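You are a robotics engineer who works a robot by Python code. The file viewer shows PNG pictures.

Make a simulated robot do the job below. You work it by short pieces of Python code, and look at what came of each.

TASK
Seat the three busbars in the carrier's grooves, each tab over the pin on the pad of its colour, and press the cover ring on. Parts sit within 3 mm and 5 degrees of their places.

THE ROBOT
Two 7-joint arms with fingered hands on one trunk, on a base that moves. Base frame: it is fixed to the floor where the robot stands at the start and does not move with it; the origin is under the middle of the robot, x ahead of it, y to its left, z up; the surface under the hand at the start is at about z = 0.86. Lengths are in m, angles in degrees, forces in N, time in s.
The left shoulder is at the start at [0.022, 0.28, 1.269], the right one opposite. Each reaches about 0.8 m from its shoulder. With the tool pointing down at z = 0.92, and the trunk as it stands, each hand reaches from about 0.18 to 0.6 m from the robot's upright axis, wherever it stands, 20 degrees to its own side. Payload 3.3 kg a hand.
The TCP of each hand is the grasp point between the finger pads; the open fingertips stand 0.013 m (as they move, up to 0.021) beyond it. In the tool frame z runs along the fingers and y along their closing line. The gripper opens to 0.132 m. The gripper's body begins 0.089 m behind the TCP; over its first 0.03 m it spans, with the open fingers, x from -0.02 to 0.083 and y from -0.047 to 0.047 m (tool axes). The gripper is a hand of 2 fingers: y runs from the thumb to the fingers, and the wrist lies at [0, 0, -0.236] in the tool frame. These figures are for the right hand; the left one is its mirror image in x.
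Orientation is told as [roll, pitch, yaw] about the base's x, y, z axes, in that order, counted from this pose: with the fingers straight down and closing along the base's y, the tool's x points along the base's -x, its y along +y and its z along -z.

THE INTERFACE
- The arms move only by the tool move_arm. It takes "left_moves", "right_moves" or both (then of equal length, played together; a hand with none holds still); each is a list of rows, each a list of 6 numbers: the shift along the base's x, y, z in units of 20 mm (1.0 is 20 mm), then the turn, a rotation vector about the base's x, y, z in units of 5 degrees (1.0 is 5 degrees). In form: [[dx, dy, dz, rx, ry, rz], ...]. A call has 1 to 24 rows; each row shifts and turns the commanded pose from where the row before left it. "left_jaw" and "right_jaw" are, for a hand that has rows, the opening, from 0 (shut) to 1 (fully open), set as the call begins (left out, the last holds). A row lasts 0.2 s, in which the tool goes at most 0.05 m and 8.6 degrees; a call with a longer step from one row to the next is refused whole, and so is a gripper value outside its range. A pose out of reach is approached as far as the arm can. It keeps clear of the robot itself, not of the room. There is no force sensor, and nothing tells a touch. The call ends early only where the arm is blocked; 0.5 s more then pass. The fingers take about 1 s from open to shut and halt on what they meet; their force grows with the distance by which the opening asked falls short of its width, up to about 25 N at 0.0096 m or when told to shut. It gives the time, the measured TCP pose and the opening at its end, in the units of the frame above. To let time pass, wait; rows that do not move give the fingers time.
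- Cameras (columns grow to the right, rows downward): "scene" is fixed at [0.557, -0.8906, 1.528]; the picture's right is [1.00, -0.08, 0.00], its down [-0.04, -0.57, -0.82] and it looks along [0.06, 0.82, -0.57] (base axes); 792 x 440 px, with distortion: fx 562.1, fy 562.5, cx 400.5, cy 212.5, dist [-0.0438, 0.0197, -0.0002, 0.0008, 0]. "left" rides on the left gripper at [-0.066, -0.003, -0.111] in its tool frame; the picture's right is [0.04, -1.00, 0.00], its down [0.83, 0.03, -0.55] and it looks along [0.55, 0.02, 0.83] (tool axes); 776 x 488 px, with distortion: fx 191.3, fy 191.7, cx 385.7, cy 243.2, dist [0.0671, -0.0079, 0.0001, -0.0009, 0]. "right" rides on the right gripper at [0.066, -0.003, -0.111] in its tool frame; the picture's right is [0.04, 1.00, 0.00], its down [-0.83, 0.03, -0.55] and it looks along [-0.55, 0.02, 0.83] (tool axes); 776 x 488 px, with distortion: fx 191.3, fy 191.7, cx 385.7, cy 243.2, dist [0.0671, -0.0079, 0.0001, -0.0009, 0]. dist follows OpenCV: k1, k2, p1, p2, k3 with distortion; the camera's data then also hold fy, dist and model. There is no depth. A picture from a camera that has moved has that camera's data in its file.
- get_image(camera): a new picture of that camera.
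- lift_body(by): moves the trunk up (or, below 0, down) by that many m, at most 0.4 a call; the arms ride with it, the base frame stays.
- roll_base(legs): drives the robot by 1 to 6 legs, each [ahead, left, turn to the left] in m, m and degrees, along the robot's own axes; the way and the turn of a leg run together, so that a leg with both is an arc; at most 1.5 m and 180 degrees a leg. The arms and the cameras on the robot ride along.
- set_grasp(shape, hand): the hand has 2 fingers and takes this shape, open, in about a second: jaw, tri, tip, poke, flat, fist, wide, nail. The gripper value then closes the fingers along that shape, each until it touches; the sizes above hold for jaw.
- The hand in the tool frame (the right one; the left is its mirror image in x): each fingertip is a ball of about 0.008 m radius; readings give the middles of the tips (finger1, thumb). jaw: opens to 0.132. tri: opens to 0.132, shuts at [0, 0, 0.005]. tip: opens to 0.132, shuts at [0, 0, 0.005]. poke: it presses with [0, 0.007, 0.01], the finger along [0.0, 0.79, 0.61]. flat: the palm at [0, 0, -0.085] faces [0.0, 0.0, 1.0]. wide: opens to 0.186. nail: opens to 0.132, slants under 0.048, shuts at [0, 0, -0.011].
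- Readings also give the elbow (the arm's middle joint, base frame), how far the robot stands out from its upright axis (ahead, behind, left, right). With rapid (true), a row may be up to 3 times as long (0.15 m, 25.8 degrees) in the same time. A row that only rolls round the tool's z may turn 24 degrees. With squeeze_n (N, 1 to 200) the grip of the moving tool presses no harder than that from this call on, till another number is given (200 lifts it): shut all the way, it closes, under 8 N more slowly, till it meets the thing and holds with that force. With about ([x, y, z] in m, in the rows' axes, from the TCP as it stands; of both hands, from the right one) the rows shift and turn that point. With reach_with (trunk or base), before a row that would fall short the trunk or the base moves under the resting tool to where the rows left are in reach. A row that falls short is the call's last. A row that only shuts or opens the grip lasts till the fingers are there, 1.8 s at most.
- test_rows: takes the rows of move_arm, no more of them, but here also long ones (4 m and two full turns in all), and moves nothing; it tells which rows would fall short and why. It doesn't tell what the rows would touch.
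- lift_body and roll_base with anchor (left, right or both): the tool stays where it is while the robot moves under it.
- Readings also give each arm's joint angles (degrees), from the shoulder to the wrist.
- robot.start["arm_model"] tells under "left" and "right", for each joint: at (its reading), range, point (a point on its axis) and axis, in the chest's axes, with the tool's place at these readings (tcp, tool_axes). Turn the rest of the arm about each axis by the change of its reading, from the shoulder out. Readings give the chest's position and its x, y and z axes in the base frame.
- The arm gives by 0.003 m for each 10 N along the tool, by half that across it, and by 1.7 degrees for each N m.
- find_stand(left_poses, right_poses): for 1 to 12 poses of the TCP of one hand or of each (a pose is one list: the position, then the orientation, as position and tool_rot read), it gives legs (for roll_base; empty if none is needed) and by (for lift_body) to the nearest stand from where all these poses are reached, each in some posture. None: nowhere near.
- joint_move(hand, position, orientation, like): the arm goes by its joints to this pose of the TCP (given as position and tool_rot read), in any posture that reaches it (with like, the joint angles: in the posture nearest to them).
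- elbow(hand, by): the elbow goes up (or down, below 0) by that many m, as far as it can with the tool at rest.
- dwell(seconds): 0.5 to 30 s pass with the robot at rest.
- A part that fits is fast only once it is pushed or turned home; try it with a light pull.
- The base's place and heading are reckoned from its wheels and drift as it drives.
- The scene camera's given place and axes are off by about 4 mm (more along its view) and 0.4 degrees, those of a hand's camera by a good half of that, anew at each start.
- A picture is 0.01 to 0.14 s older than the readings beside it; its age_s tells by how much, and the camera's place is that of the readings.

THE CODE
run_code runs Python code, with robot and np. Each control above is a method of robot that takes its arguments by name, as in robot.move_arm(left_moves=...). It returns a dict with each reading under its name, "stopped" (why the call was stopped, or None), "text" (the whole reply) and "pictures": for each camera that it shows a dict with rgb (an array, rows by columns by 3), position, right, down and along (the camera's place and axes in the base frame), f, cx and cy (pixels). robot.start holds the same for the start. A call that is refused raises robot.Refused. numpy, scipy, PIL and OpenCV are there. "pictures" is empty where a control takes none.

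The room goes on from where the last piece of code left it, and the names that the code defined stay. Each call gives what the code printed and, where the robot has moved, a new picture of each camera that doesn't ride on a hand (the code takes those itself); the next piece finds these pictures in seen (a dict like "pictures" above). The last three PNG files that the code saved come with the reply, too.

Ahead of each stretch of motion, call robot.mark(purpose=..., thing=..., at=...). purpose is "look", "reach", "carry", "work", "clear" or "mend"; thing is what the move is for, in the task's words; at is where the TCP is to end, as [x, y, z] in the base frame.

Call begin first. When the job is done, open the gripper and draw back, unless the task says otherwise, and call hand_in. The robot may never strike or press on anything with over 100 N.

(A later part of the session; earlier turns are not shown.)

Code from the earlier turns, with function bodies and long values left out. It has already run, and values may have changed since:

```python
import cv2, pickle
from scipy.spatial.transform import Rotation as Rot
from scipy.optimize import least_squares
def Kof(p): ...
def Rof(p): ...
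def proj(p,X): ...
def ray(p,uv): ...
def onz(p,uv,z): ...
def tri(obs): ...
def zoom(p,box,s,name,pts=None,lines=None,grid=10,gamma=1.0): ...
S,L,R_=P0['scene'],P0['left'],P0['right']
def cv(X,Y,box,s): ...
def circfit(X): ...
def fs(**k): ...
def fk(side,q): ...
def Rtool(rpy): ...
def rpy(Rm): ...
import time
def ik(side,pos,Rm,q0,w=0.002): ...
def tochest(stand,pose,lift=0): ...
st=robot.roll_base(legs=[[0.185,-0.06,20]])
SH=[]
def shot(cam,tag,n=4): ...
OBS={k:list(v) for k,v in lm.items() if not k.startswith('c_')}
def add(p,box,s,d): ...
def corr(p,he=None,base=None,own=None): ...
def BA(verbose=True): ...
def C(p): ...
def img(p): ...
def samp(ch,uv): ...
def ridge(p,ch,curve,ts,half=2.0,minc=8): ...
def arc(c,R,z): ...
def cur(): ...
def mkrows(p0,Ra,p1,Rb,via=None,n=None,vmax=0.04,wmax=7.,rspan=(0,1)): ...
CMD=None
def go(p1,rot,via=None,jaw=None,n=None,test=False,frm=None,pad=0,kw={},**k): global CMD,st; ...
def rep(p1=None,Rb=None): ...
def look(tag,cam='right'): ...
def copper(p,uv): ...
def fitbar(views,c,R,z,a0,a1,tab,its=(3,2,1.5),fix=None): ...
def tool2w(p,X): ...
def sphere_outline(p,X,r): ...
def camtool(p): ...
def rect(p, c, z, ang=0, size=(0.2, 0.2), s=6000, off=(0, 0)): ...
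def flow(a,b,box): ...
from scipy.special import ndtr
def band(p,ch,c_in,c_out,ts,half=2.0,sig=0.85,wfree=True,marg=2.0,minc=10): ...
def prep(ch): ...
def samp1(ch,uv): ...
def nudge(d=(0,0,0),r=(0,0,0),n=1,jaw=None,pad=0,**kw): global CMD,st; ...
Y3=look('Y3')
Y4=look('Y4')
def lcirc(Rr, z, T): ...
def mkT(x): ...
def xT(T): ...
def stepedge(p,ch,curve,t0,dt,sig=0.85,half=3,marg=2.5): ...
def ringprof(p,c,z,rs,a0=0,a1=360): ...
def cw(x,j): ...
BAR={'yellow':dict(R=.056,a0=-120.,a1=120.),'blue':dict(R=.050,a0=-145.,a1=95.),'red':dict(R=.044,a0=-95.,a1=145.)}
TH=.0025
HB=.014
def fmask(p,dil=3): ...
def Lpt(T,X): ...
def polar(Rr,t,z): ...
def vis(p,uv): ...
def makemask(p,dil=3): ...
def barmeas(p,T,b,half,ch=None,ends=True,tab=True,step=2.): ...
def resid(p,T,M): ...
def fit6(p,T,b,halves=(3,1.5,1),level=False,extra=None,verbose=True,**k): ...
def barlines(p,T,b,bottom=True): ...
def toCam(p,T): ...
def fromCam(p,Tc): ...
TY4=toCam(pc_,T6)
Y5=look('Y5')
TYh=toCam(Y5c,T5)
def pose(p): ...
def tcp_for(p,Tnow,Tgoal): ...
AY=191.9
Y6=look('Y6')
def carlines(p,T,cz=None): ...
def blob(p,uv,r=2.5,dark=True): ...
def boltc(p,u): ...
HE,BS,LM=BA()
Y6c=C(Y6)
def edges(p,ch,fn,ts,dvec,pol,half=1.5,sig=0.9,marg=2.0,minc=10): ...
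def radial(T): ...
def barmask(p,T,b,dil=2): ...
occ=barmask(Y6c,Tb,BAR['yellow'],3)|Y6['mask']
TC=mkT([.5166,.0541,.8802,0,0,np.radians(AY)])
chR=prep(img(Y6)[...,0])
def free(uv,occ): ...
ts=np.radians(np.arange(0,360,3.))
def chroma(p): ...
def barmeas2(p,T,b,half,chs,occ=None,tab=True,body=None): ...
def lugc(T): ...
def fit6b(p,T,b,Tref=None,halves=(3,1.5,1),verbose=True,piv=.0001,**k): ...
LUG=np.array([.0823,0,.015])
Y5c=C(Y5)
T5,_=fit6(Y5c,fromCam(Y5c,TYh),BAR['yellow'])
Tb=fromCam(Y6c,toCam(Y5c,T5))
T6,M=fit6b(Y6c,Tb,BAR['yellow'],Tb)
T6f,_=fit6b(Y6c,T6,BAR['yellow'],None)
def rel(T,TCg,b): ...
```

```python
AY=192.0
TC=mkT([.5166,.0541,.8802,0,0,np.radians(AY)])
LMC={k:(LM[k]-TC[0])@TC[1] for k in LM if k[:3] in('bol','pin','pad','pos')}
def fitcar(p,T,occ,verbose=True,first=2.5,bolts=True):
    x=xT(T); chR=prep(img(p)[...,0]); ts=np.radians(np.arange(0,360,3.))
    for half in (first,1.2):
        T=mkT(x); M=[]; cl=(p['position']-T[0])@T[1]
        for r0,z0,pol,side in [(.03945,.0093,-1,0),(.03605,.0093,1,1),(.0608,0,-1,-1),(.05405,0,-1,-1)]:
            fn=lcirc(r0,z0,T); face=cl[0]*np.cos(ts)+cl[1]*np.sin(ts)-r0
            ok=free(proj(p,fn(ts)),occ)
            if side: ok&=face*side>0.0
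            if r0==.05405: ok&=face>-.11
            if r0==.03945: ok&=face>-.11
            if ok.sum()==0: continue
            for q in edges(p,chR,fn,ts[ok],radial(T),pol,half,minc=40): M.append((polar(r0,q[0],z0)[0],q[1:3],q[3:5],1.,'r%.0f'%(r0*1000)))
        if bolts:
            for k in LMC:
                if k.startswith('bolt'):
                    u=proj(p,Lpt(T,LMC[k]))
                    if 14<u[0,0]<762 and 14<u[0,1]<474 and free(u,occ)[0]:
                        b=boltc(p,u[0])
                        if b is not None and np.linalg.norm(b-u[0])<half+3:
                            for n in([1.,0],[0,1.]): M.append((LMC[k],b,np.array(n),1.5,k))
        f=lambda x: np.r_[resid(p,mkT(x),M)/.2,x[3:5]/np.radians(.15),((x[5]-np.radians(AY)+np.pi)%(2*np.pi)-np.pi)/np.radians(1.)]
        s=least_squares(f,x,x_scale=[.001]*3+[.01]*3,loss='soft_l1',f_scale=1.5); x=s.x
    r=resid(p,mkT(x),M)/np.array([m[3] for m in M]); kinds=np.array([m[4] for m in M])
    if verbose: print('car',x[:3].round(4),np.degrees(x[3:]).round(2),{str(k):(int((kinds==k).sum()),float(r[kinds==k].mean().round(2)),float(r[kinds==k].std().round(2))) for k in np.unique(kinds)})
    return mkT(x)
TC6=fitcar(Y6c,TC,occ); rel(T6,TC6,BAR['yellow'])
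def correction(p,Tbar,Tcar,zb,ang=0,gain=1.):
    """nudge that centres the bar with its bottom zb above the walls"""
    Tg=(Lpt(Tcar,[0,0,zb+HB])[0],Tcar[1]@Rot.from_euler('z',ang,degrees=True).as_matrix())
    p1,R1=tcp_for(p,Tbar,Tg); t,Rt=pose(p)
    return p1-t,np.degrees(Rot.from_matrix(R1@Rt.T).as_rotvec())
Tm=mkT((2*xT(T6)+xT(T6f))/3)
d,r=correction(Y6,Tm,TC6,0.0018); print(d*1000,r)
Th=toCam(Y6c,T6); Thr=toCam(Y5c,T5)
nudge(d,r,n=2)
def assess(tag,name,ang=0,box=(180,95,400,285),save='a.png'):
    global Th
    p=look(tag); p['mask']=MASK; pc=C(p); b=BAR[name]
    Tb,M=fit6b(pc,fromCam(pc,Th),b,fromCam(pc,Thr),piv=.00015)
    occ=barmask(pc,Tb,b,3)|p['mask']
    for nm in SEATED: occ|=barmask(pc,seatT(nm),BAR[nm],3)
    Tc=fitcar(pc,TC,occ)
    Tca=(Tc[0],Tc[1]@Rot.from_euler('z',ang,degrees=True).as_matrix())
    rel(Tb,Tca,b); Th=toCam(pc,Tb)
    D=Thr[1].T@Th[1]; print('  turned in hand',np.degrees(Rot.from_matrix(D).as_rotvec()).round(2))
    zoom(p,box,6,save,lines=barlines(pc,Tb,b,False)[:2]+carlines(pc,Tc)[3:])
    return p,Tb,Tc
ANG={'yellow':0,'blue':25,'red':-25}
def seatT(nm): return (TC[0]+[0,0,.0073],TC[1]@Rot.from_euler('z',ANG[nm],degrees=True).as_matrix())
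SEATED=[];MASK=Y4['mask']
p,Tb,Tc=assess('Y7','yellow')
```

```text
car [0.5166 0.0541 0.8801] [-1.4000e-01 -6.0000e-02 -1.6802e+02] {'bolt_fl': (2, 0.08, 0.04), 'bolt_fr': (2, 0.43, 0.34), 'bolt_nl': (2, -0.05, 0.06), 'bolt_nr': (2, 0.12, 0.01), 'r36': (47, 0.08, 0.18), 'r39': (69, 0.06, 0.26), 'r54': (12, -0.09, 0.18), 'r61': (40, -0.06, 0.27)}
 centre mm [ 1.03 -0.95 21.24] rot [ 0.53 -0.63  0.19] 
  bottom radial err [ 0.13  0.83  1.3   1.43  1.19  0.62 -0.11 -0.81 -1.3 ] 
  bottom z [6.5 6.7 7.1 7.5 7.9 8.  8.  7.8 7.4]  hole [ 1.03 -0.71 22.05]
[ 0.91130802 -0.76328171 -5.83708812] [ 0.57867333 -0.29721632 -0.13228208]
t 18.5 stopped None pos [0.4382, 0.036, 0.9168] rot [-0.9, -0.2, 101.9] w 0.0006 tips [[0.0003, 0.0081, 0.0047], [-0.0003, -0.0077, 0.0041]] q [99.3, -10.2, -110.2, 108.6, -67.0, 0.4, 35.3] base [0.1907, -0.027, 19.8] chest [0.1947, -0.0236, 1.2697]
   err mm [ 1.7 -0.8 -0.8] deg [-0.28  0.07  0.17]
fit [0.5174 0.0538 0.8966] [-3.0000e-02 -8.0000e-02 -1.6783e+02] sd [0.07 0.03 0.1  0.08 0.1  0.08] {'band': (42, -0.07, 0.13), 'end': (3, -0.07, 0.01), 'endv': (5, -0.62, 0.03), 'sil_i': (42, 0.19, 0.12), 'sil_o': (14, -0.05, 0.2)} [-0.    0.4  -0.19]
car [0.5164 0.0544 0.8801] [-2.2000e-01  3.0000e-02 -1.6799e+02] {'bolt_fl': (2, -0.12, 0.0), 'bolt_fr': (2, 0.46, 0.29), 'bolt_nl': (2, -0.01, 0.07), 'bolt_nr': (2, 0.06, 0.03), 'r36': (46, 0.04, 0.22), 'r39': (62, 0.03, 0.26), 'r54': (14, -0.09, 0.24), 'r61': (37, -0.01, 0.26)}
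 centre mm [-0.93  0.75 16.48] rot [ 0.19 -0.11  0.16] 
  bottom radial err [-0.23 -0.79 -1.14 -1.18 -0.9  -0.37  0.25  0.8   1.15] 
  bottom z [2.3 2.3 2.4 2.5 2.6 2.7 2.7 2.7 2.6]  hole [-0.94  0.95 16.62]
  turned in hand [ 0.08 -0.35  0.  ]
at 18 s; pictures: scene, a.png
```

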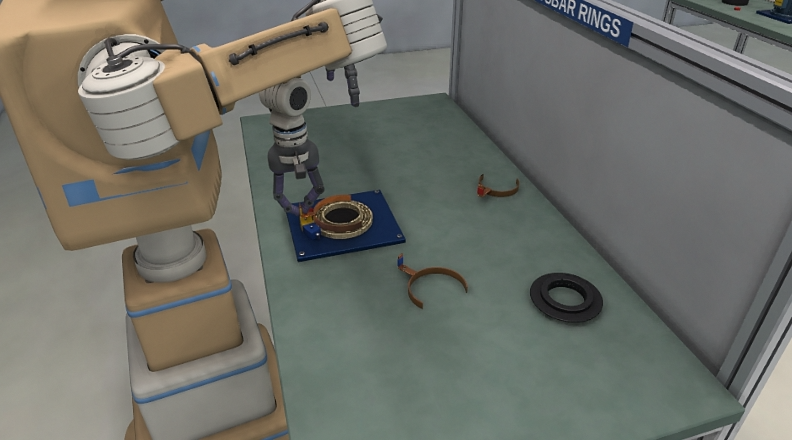

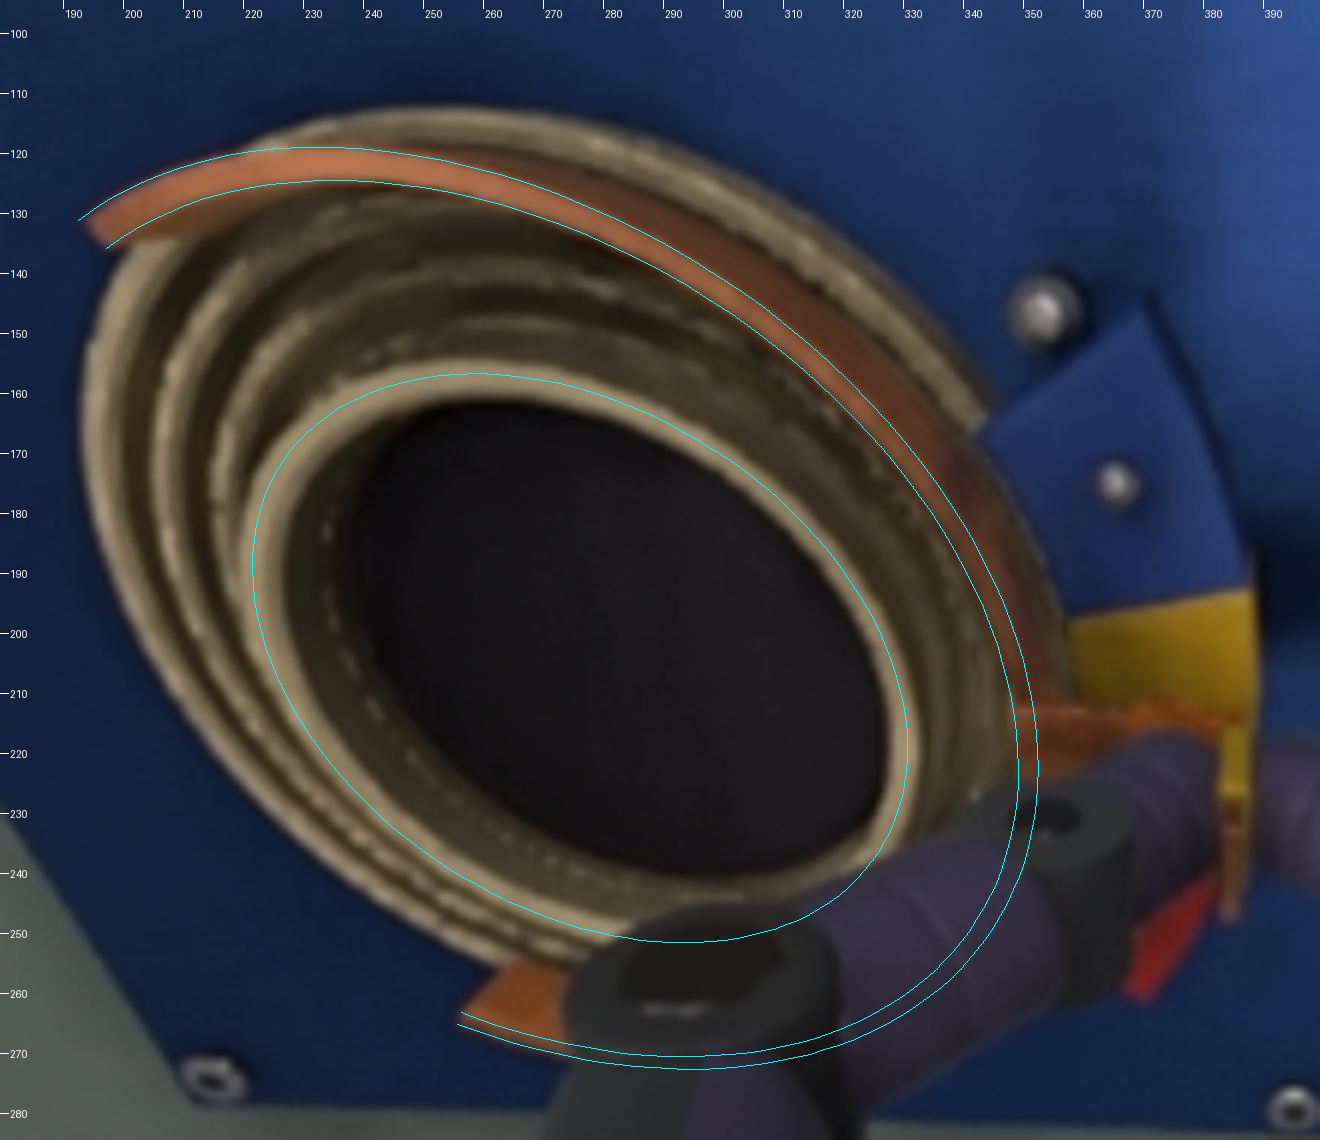

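```python
d,r=correction(p,Tb,Tc,0.0010); print(d*1000,r)
nudge(d,(0,0,0),n=1)
p,Tb,Tc=assess('Y8','yellow')
```

```text
[-1.14380657  0.69287112 -1.63397326] [ 0.20972079 -0.06656987 -0.16120828]
t 19.0 stopped None pos [0.435, 0.0374, 0.9148] rot [-0.9, -0.3, 101.9] w 0.0006 tips [[0.0003, 0.0081, 0.0047], [-0.0003, -0.0077, 0.0041]] q [99.1, -10.6, -110.3, 108.3, -67.0, 0.3, 35.5] base [0.1907, -0.027, 19.8] chest [0.1947, -0.0235, 1.2695]
   err mm [-0.3 -0.1 -1.1] deg [-0.18  0.09  0.17]
fit [0.5165 0.0551 0.8955] [ 8.0000e-02 -2.0000e-01 -1.6803e+02] sd [0.06 0.02 0.09 0.07 0.08 0.08] {'band': (44, -0.08, 0.12), 'end': (3, -0.09, 0.13), 'endv': (5, -0.5, 0.06), 'sil_i': (42, 0.2, 0.13), 'sil_o': (14, 0.06, 0.14)} [ 0.    0.53 -0.1 ]
car [0.5167 0.054  0.8806] [-1.9000e-01 -4.0000e-02 -1.6796e+02] {'bolt_fl': (2, -0.06, 0.02), 'bolt_fr': (2, 0.49, 0.36), 'bolt_nl': (2, 0.03, 0.14), 'bolt_nr': (2, 0.13, 0.06), 'r36': (47, 0.02, 0.2), 'r39': (63, 0.06, 0.16), 'r54': (12, -0.0, 0.11), 'r61': (41, -0.04, 0.27)}
 centre mm [-0.05 -1.1  14.88] rot [ 0.27 -0.16 -0.07] 
  bottom radial err [ 0.9   1.03  0.89  0.51 -0.   -0.52 -0.9  -1.03 -0.89] 
  bottom z [0.6 0.6 0.7 0.9 1.  1.1 1.2 1.1 1. ]  hole [-0.05 -1.19 15.08]
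  turned in hand [ 0.17 -0.48 -0.17]
at 19 s; pictures: scene, a.png
```

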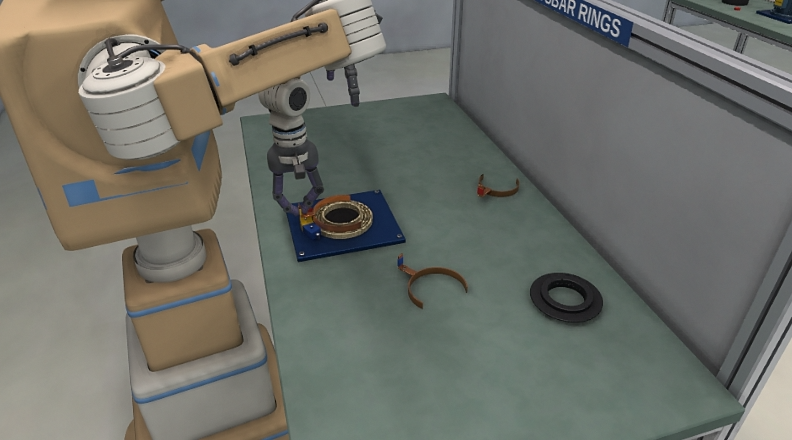

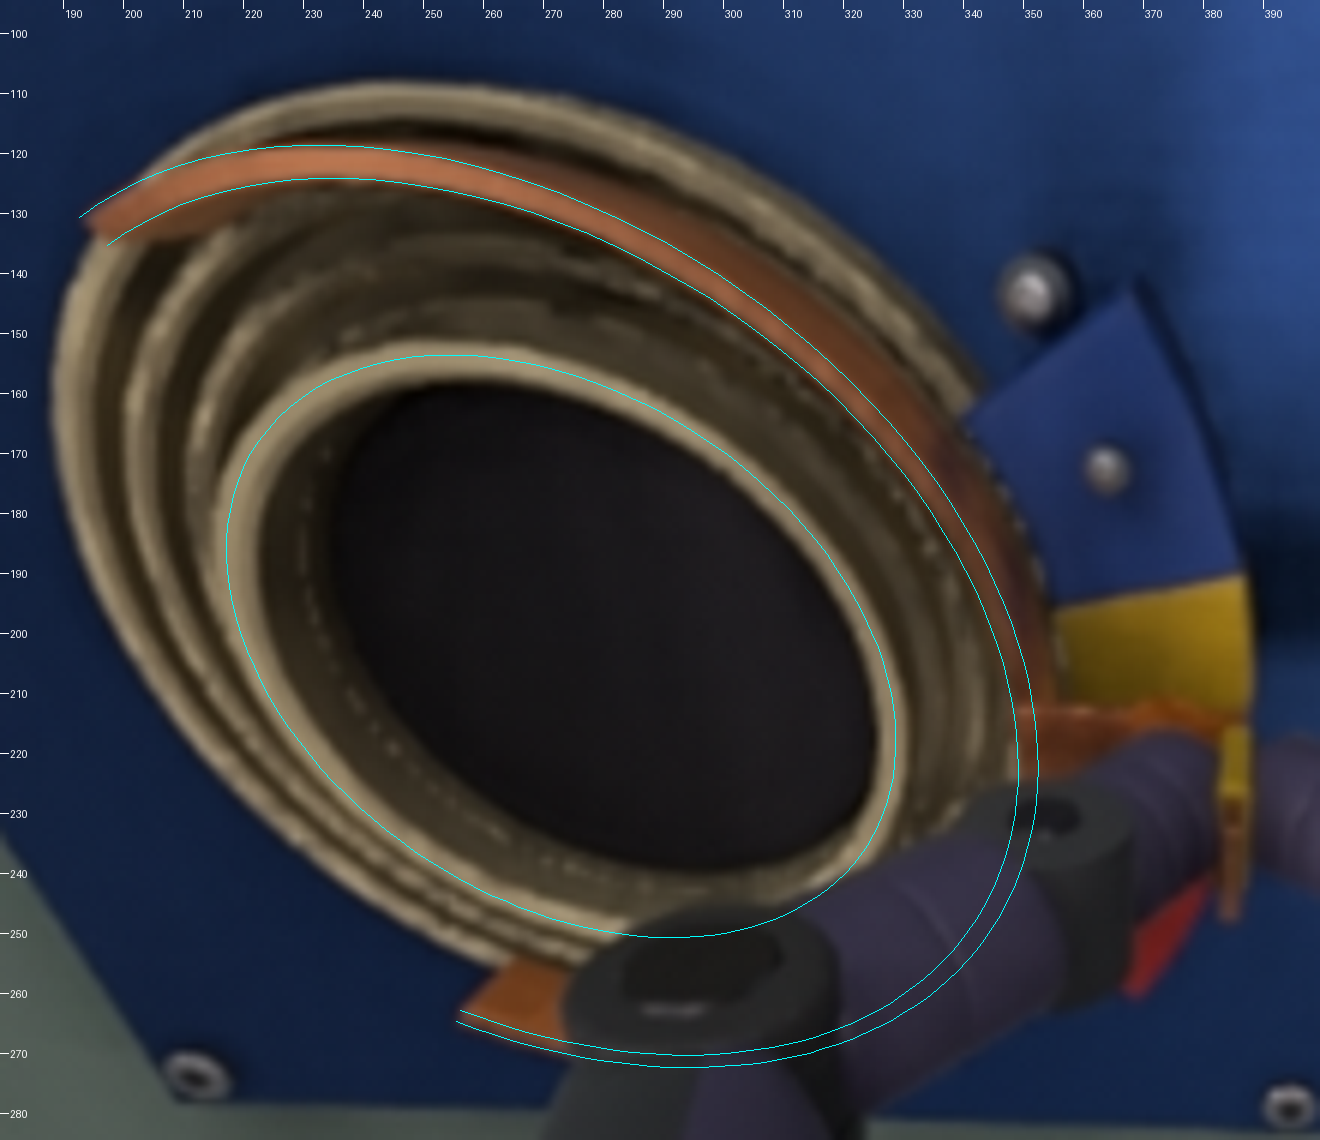

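```python
nudge((0.0001,-0.0005,-0.0012))
p,Tb,Tc=assess('Y9','yellow')
```

```text
t 19.5 stopped None pos [0.4338, 0.0358, 0.9134] rot [-0.9, -0.2, 101.9] w 0.0006 tips [[0.0003, 0.0081, 0.0047], [-0.0003, -0.0077, 0.0041]] q [98.9, -10.5, -110.5, 108.1, -66.9, 0.1, 35.2] base [0.1907, -0.027, 19.8] chest [0.1947, -0.0236, 1.2695]
   err mm [-1.6 -1.2 -1.3] deg [-0.28  0.07  0.17]
fit [0.517  0.0546 0.8923] [-3.0000e-02 -1.3000e-01 -1.6822e+02] sd [0.05 0.02 0.08 0.07 0.08 0.09] {'band': (43, -0.08, 0.12), 'end': (3, -0.09, 0.18), 'endv': (5, -0.43, 0.12), 'sil_i': (42, 0.22, 0.12), 'sil_o': (14, 0.0, 0.11)} [ 0.    0.59 -0.08]
car [0.5165 0.0539 0.8789] [-2.500e-01  7.000e-02 -1.681e+02] {'bolt_fl': (2, -0.11, 0.03), 'bolt_fr': (2, 0.55, 0.33), 'bolt_nl': (2, 0.05, 0.12), 'bolt_nr': (2, 0.11, 0.05), 'r36': (47, 0.04, 0.21), 'r39': (62, 0.05, 0.19), 'r54': (12, -0.0, 0.18), 'r61': (42, -0.05, 0.26)}
 centre mm [-0.65 -0.58 13.38] rot [ 0.22 -0.19 -0.12] 
  bottom radial err [ 0.76  0.54  0.17 -0.25 -0.6  -0.79 -0.76 -0.53 -0.16] 
  bottom z [-0.9 -0.8 -0.7 -0.6 -0.4 -0.4 -0.3 -0.4 -0.5]  hole [-0.65 -0.73 13.63]
  turned in hand [ 0.12 -0.48 -0.25]
at 20 s; pictures: scene, a.png
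```

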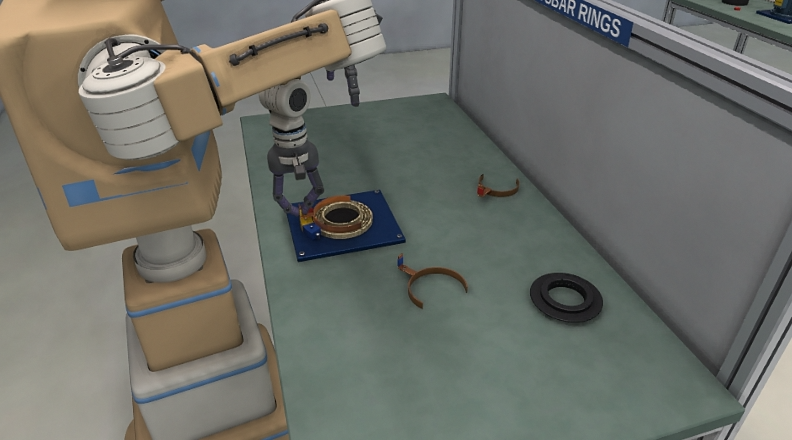

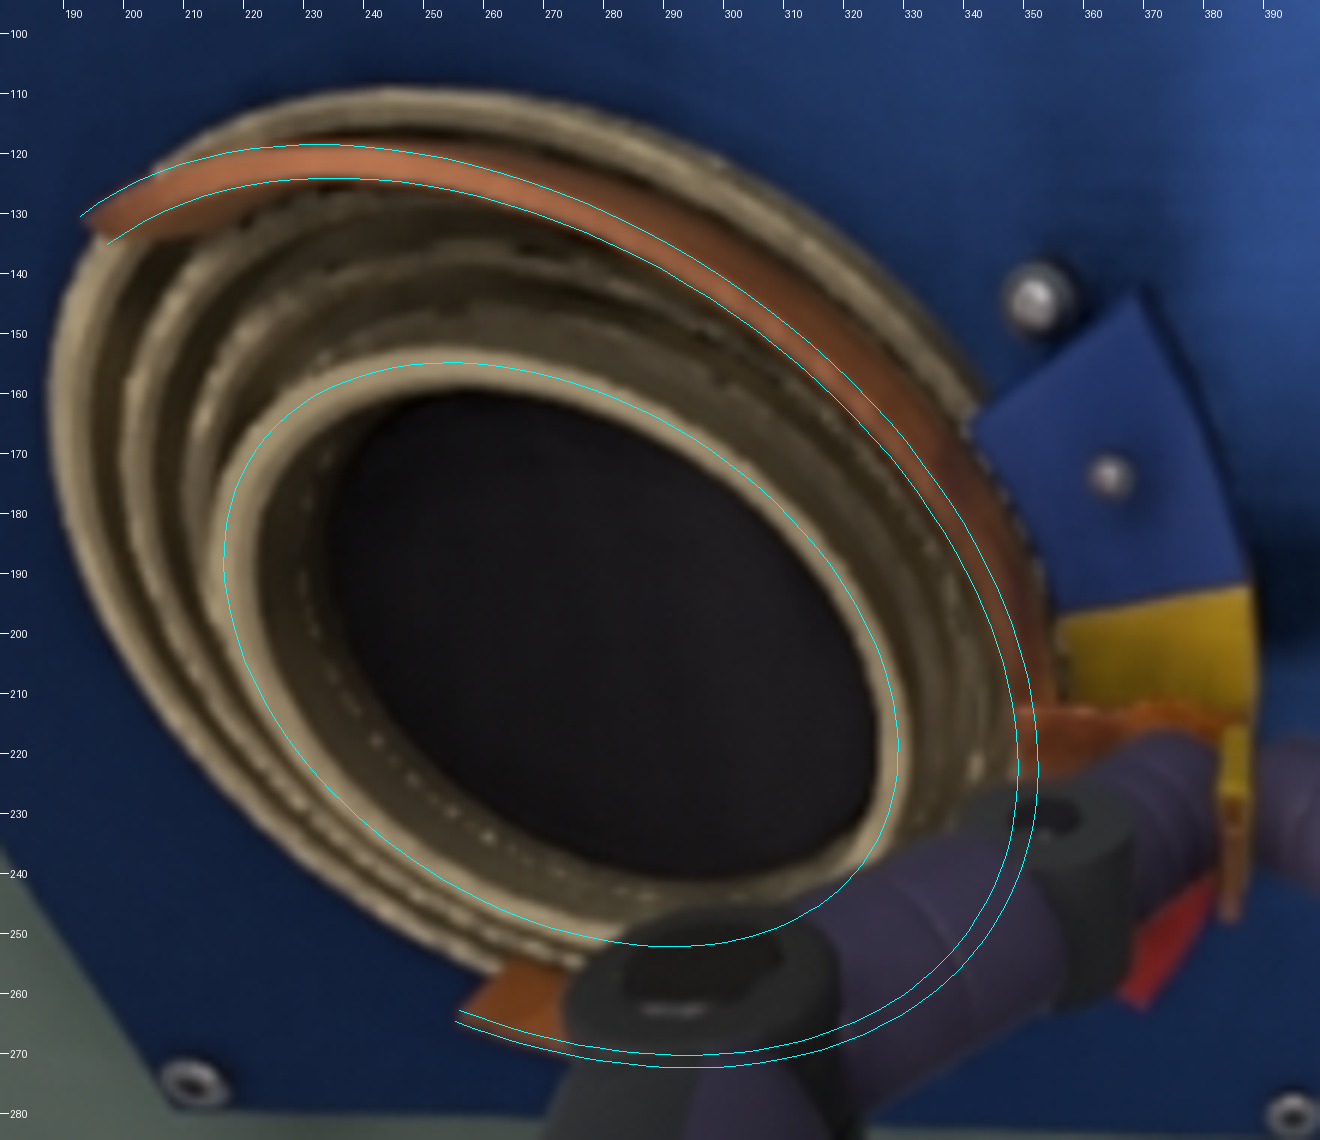

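```python
def seq(steps,jaw=None,**kw):
    global st,CMD
    rows=[[float(v) for v in np.r_[np.array(s[:3])/0.02,np.array(s[3:] if len(s)>3 else (0,0,0))/5]] for s in steps]
    a=dict(right_moves=rows,**kw)
    if jaw is not None: a['right_jaw']=jaw
    st=robot.move_arm(**a); CMD=None; rep()
seq([(-0.0003,-0.0004,-0.0005),(0,0,-0.0015),(0,0,-0.002)])
p,Tb,Tc=assess('Y10','yellow')
```

```text
t 20.4 stopped None pos [0.4349, 0.0359, 0.9096] rot [-0.9, -0.2, 101.9] w 0.0006 tips [[0.0003, 0.0081, 0.0047], [-0.0003, -0.0077, 0.0041]] q [98.3, -10.7, -111.0, 107.9, -66.7, -0.5, 35.2] base [0.1907, -0.027, 19.8] chest [0.1948, -0.0236, 1.2695]
fit [0.5155 0.0544 0.8911] [  -0.18    0.   -168.2 ] sd [0.06 0.02 0.09 0.07 0.08 0.07] {'band': (39, -0.07, 0.17), 'end': (3, 0.02, 0.09), 'endv': (5, -0.12, 0.2), 'sil_i': (42, 0.12, 0.16), 'sil_o': (14, 0.03, 0.11)} [-0.01  0.58  0.11]
car [0.5158 0.0542 0.8812] [-2.8000e-01  9.0000e-02 -1.6804e+02] {'bolt_fl': (2, -0.04, 0.02), 'bolt_fr': (2, 0.46, 0.38), 'bolt_nl': (2, 0.06, 0.11), 'bolt_nr': (2, 0.08, 0.04), 'r36': (46, -0.01, 0.21), 'r39': (61, 0.05, 0.32), 'r54': (12, -0.1, 0.19), 'r61': (43, -0.01, 0.29)}
 centre mm [ 0.22 -0.3   9.88] rot [ 0.1  -0.09 -0.16] 
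  bottom radial err [ 0.12  0.28  0.36  0.35  0.24  0.07 -0.12 -0.28 -0.36] 
  bottom z [-4.2 -4.2 -4.2 -4.1 -4.  -4.  -4.  -4.  -4.1]  hole [ 0.22 -0.51  9.99]
  turned in hand [-0.04 -0.36 -0.29]
at 20 s; pictures: scene, a.png
```

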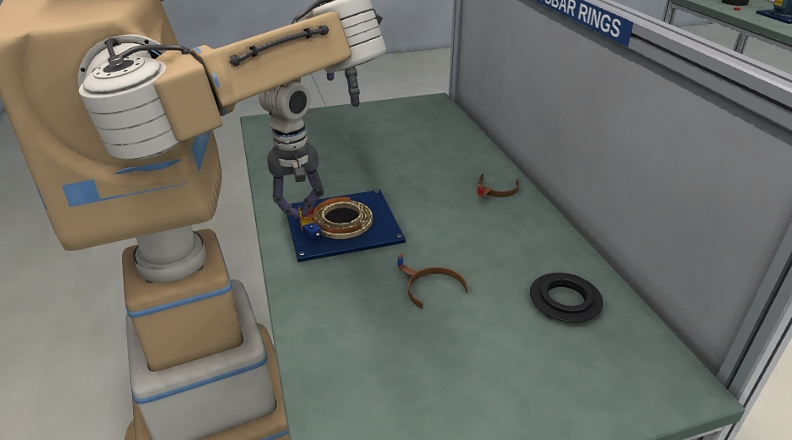

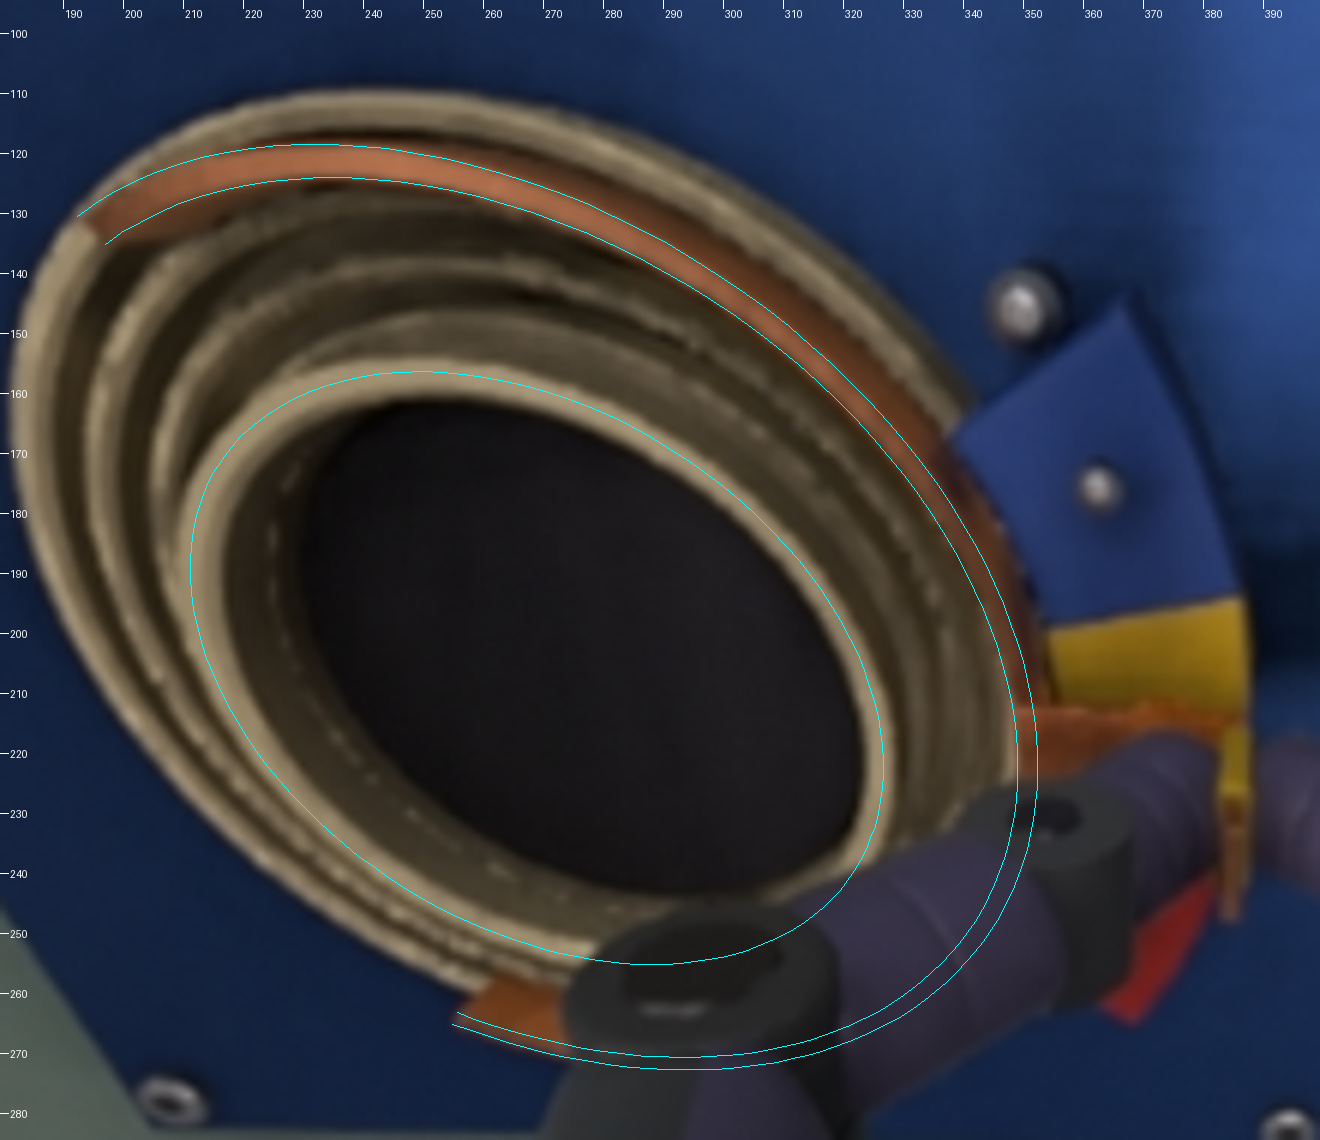

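```python
seq([(0,-0.0001,-0.002),(0,0,-0.002)])
p,Tb,Tc=assess('Y11','yellow')
```

```text
t 21.2 stopped None pos [0.4343, 0.0363, 0.9065] rot [-0.9, -0.3, 101.9] w 0.0006 tips [[0.0003, 0.0081, 0.0047], [-0.0003, -0.0077, 0.0041]] q [97.9, -10.8, -111.4, 107.7, -66.6, -0.9, 35.0] base [0.1907, -0.027, 19.8] chest [0.1948, -0.0236, 1.2695]
fit [0.5152 0.0548 0.8871] [-3.8000e-01 -8.0000e-02 -1.6779e+02] sd [0.07 0.03 0.1  0.08 0.08 0.07] {'band': (32, 0.01, 0.18), 'end': (3, -0.02, 0.06), 'endv': (5, -0.13, 0.13), 'sil_i': (42, 0.0, 0.19), 'sil_o': (14, 0.03, 0.25)} [0.22 0.13 0.11]
car [0.5154 0.0545 0.8801] [-3.6000e-01 -6.0000e-02 -1.6805e+02] {'bolt_fl': (2, 0.02, 0.1), 'bolt_fr': (2, 0.82, 0.62), 'bolt_nl': (2, 0.08, 0.17), 'bolt_nr': (2, 0.35, 0.11), 'r36': (45, 0.02, 0.23), 'r39': (61, 0.05, 0.21), 'r54': (12, -0.04, 0.16), 'r61': (47, -0.01, 0.26)}
 centre mm [ 0.14 -0.29  6.95] rot [-0.02 -0.02  0.26] 
  bottom radial err [ 0.18  0.3   0.33  0.28  0.15 -0.02 -0.18 -0.3  -0.33] 
  bottom z [-7.  -7.  -7.  -7.  -7.  -7.  -7.1 -7.1 -7.1]  hole [0.14 0.04 6.98]
  turned in hand [-0.12 -0.3   0.13]
at 21 s; pictures: scene, a.png
```

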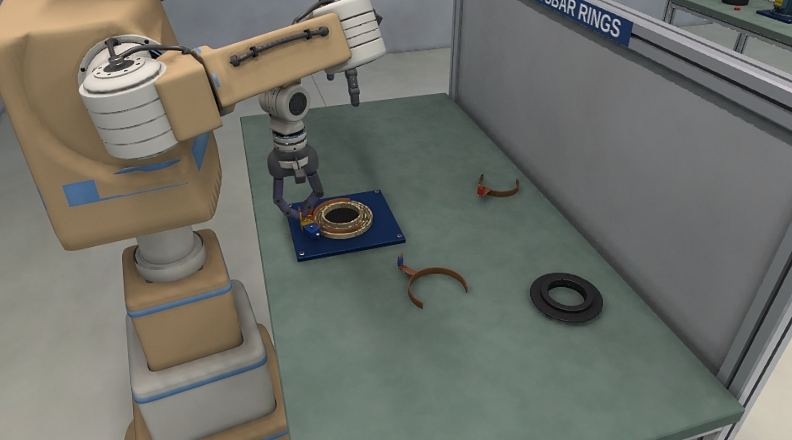

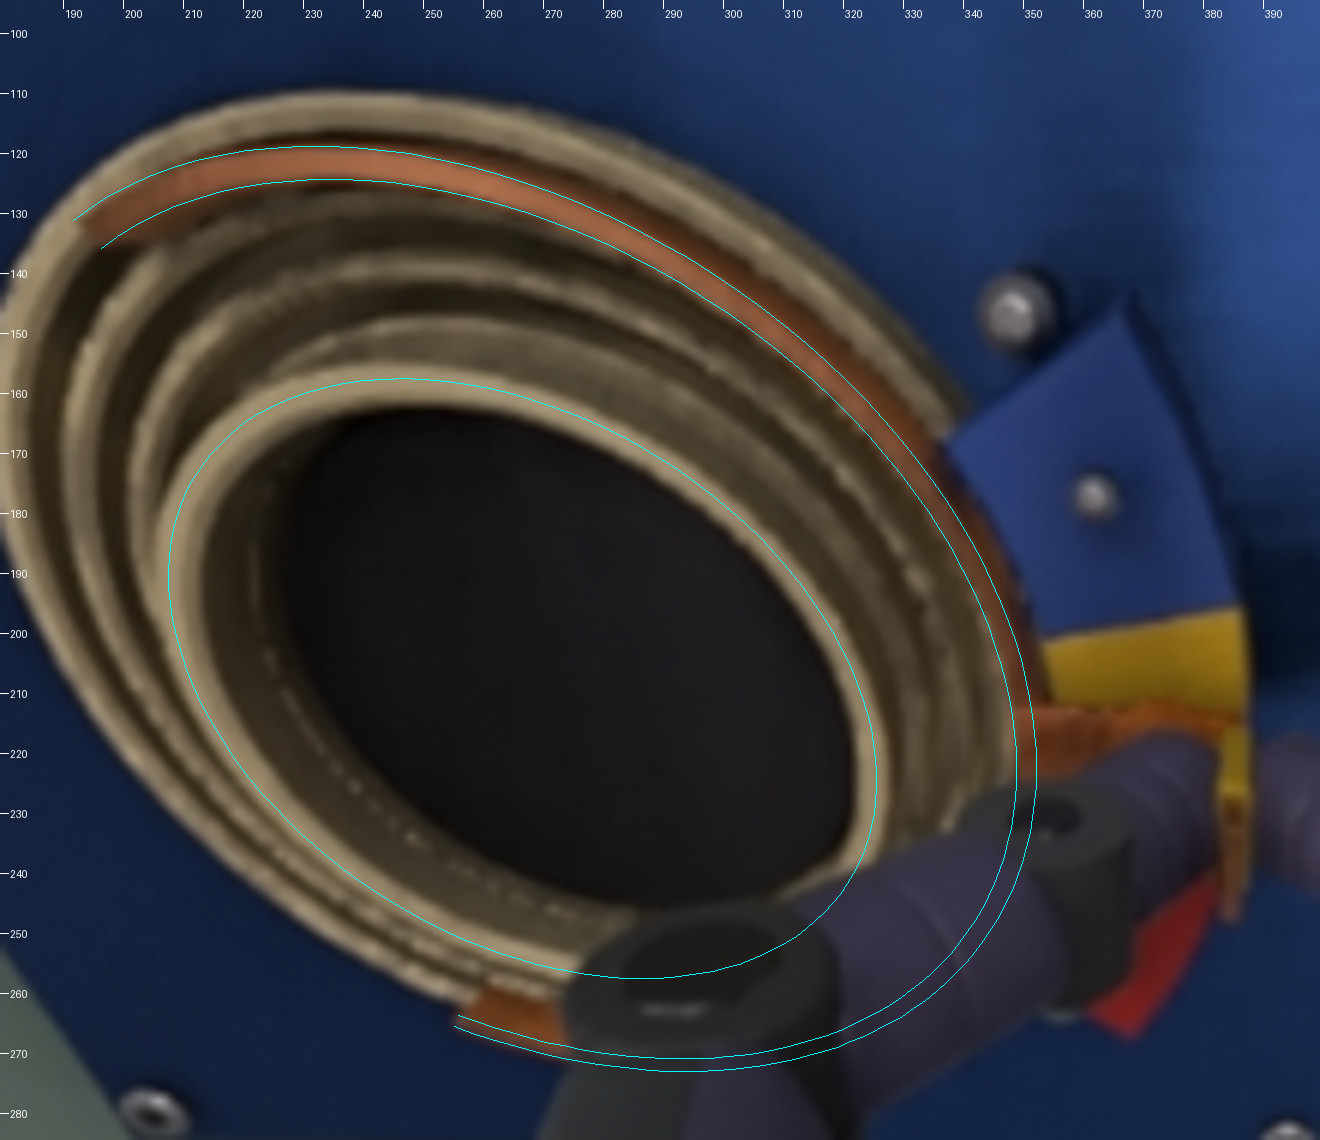

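```python
robot.mark(purpose='clear',thing='yellow busbar',at=[0.436,0.036,0.95])
seq([(0,0,0)],jaw=0.22)
Y12=look('Y12')
zoom(Y12,(170,95,420,295),6,'a.png')
Sx=look('Y12','scene'); print(flow(S,Sx,(390,245,475,315)))
```

```text
t 22.4 stopped None pos [0.4343, 0.0364, 0.9068] rot [-1.0, -0.3, 101.9] w 0.0294 tips [[0.0, 0.023, 0.0051], [0.0, -0.0228, 0.0046]] q [97.9, -10.8, -111.3, 107.8, -66.6, -0.9, 35.1] base [0.1907, -0.027, 19.8] chest [0.1947, -0.0236, 1.2695]
[-0.03  0.04]
at 22 s; pictures: scene, a.png
```

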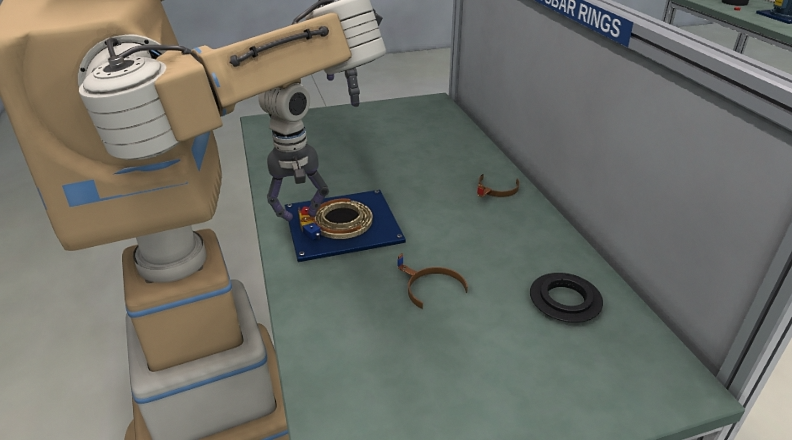

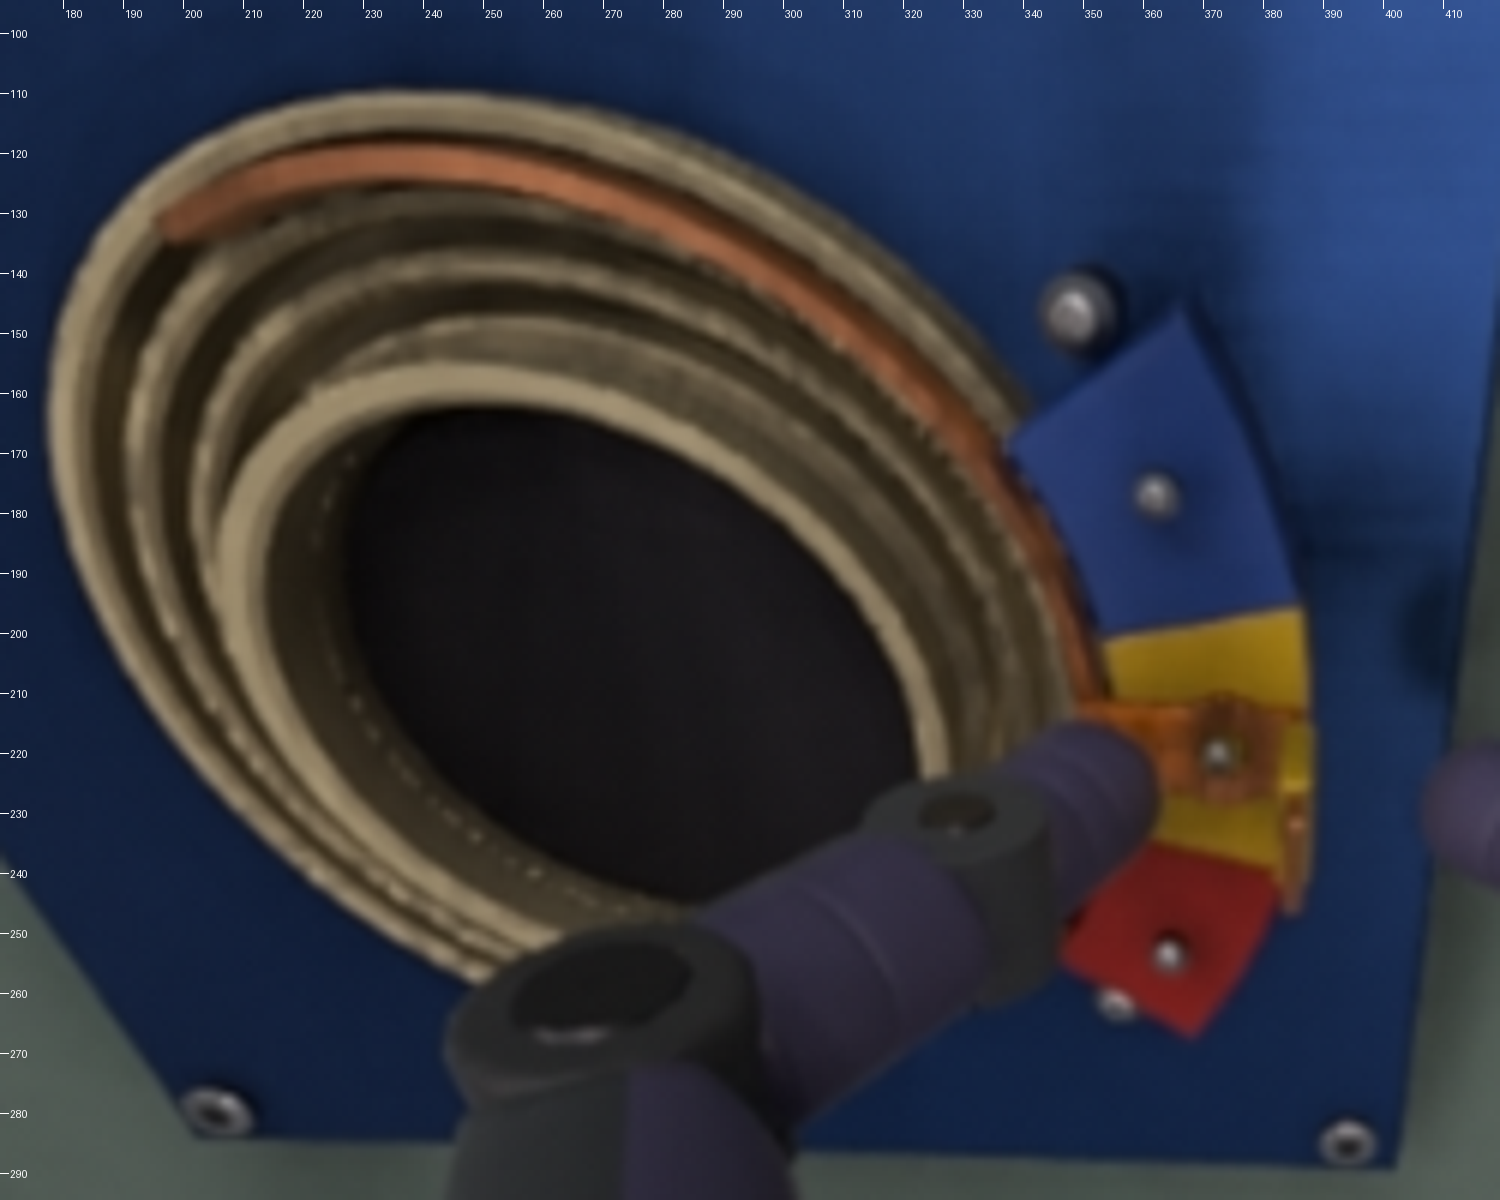

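```python
SEATED=['yellow']
ab=np.radians(136.9); cb=np.array([.6820,-.1613])
gb=np.r_[cb+.0823*np.array([np.cos(ab),np.sin(ab)])-.0015*np.array([-np.sin(ab),np.cos(ab)]),0.8935]
robot.mark(purpose='reach',thing='blue busbar',at=gb.tolist())
p0=cur()[0]; p1=gb+[0,0,0.028]
go(p1,[0,0,46.9],via=[p0+[0,0,0.018],p0+[0.02,-0.015,0.043],p1+[-0.03,0.022,0.022]],frm=cur(),vmax=0.035,rspan=(0.1,0.95))
time.sleep(0.6)
B1=look('B1'); zoom(B1,(150,80,500,320),4,'a.png',grid=20)
```

```text
t 26.3 stopped None pos [0.6234, -0.1062, 0.9204] rot [0.1, -0.4, 46.8] w 0.0292 tips [[0.0, 0.023, 0.0051], [0.0, -0.0228, 0.0046]] q [98.7, 26.8, -114.0, 101.8, -68.4, 2.6, 47.1] base [0.1907, -0.027, 19.8] chest [0.1964, -0.0251, 1.274]
   err mm [ 0.5 -2.2 -1.1] deg [ 0.36 -0.2  -0.1 ]
at 26 s; pictures: scene, a.png
```

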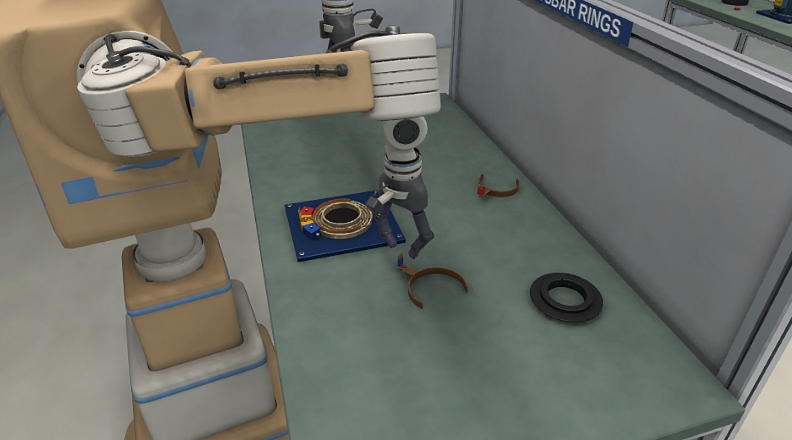

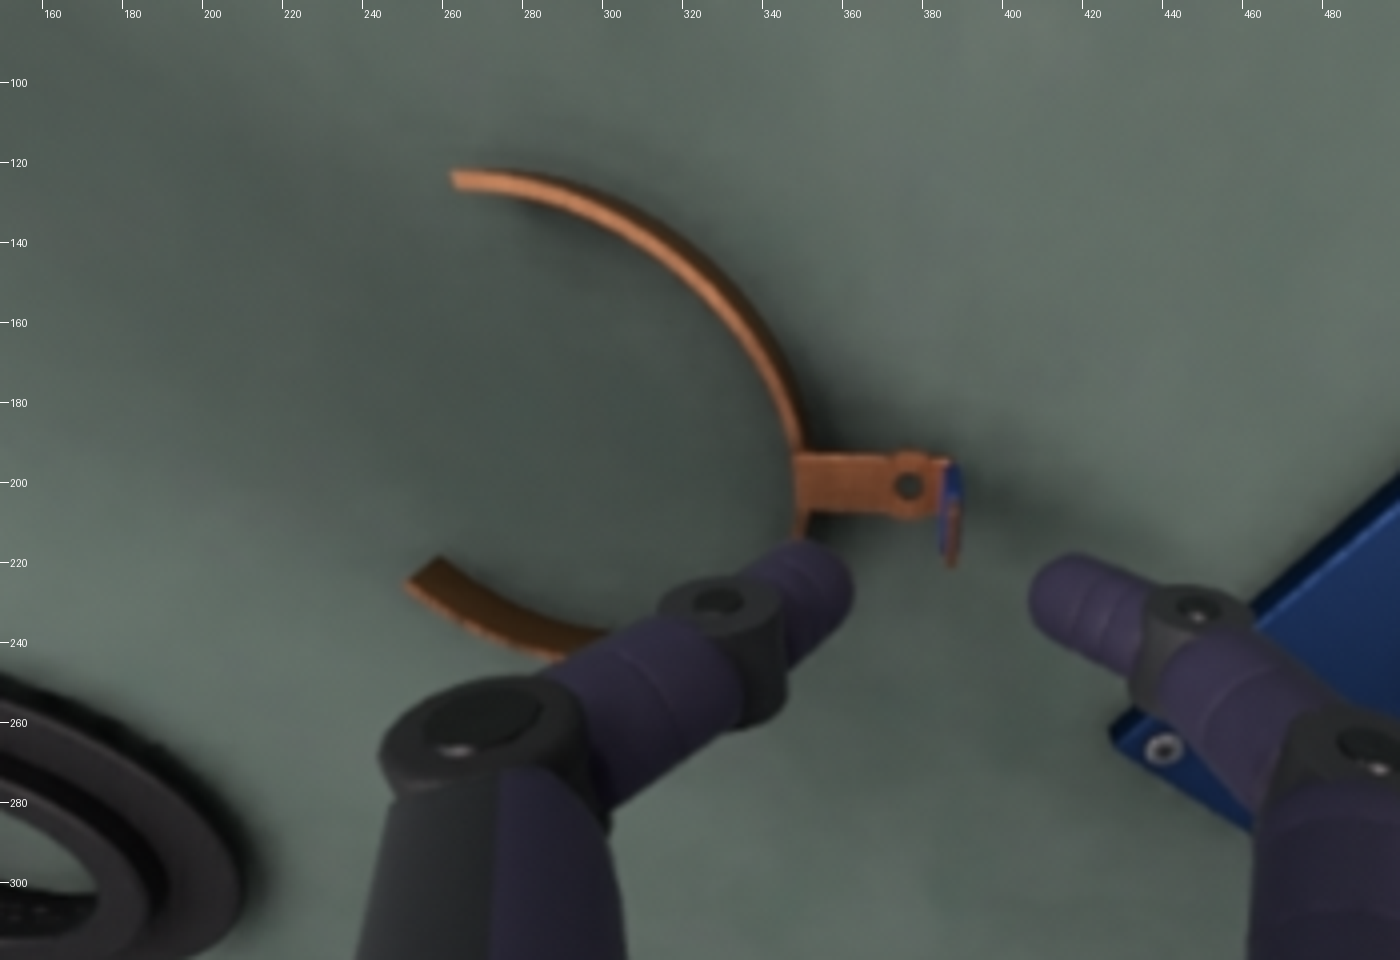

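```python
RS=[p for p in SH if p['cam']=='right']
CT=np.mean([camtool(p)[0] for p in RS],0); CR=Rot.from_matrix([camtool(p)[1] for p in RS]).mean().as_matrix(); print(CT,np.std([camtool(p)[0] for p in RS],0))
def pose(p):
    Rt=Rof(p).T@CR; return p['position']-Rt@CT,Rt
MASKO=Y3['mask']
B1['mask']=makemask(B1); B1c=C(B1)
Tb,M=fit6(B1c,mkT([*cb,.8737,0,0,ab]),BAR['blue'],level=True); T6_,M=fit6(B1c,Tb,BAR['blue'])
h=onz(B1c,cv(909,485,(150,80),4),Tb[0][2]+.002)[0]; print('hole local',((h-Tb[0])@Tb[1]*1000).round(2))
def grasp_delta(p,Tb,dy):
    """move so that the bar lies in the hand as the yellow one did (shifted by dy along the lug)"""
    pc=C(p); Tn=fromCam(pc,TY4); Tn=(Tn[0]-Tn[1]@[0,dy,0],Tn[1])
    p1,R1=tcp_for(p,Tn,Tb); t,Rt=pose(p)
    return p1-t,np.degrees(Rot.from_matrix(R1@Rt.T).as_rotvec())
Y4c=C(Y4); t,Rt=pose(Y4); T4=fromCam(Y4c,TY4); print('TCP in bar frame',((t-T4[0])@T4[1]*1000).round(2),Rot.from_matrix(T4[1].T@Rt).as_euler('xyz',degrees=True))
d,r=grasp_delta(B1,Tb,-0.0015); print(d*1000,r)
zoom(B1,(240,105,410,255),8,'a.png',lines=barlines(B1c,Tb,BAR['blue']))
```

```text
[ 0.06559767 -0.00303584 -0.11103345] [0.00078698 0.00111672 0.00092808]
fit [ 0.6809 -0.1614  0.8745] [ -0.     0.   137.54] rms 0.09 n 68 sd [0.03 0.02 0.06 0.   0.   0.03] ends [np.float64(0.03), np.float64(-0.23)] tab 0.04
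fit [ 0.681  -0.1614  0.8743] [ -0.4   -0.21 137.6 ] rms 0.06 n 68 sd [0.04 0.02 0.08 0.08 0.1  0.03] ends [np.float64(-0.02), np.float64(0.01)] tab -0.0
hole local [72.87 -0.15  2.  ]
TCP in bar frame [82.25  0.68 19.13] [-1.79922232e+02  3.13761805e-02  8.97349556e+01]
[ -3.15189046  -0.75859442 -28.02156778] [-0.15270644  0.10590027  0.4911824 ]
at 26 s; pictures: a.png
```

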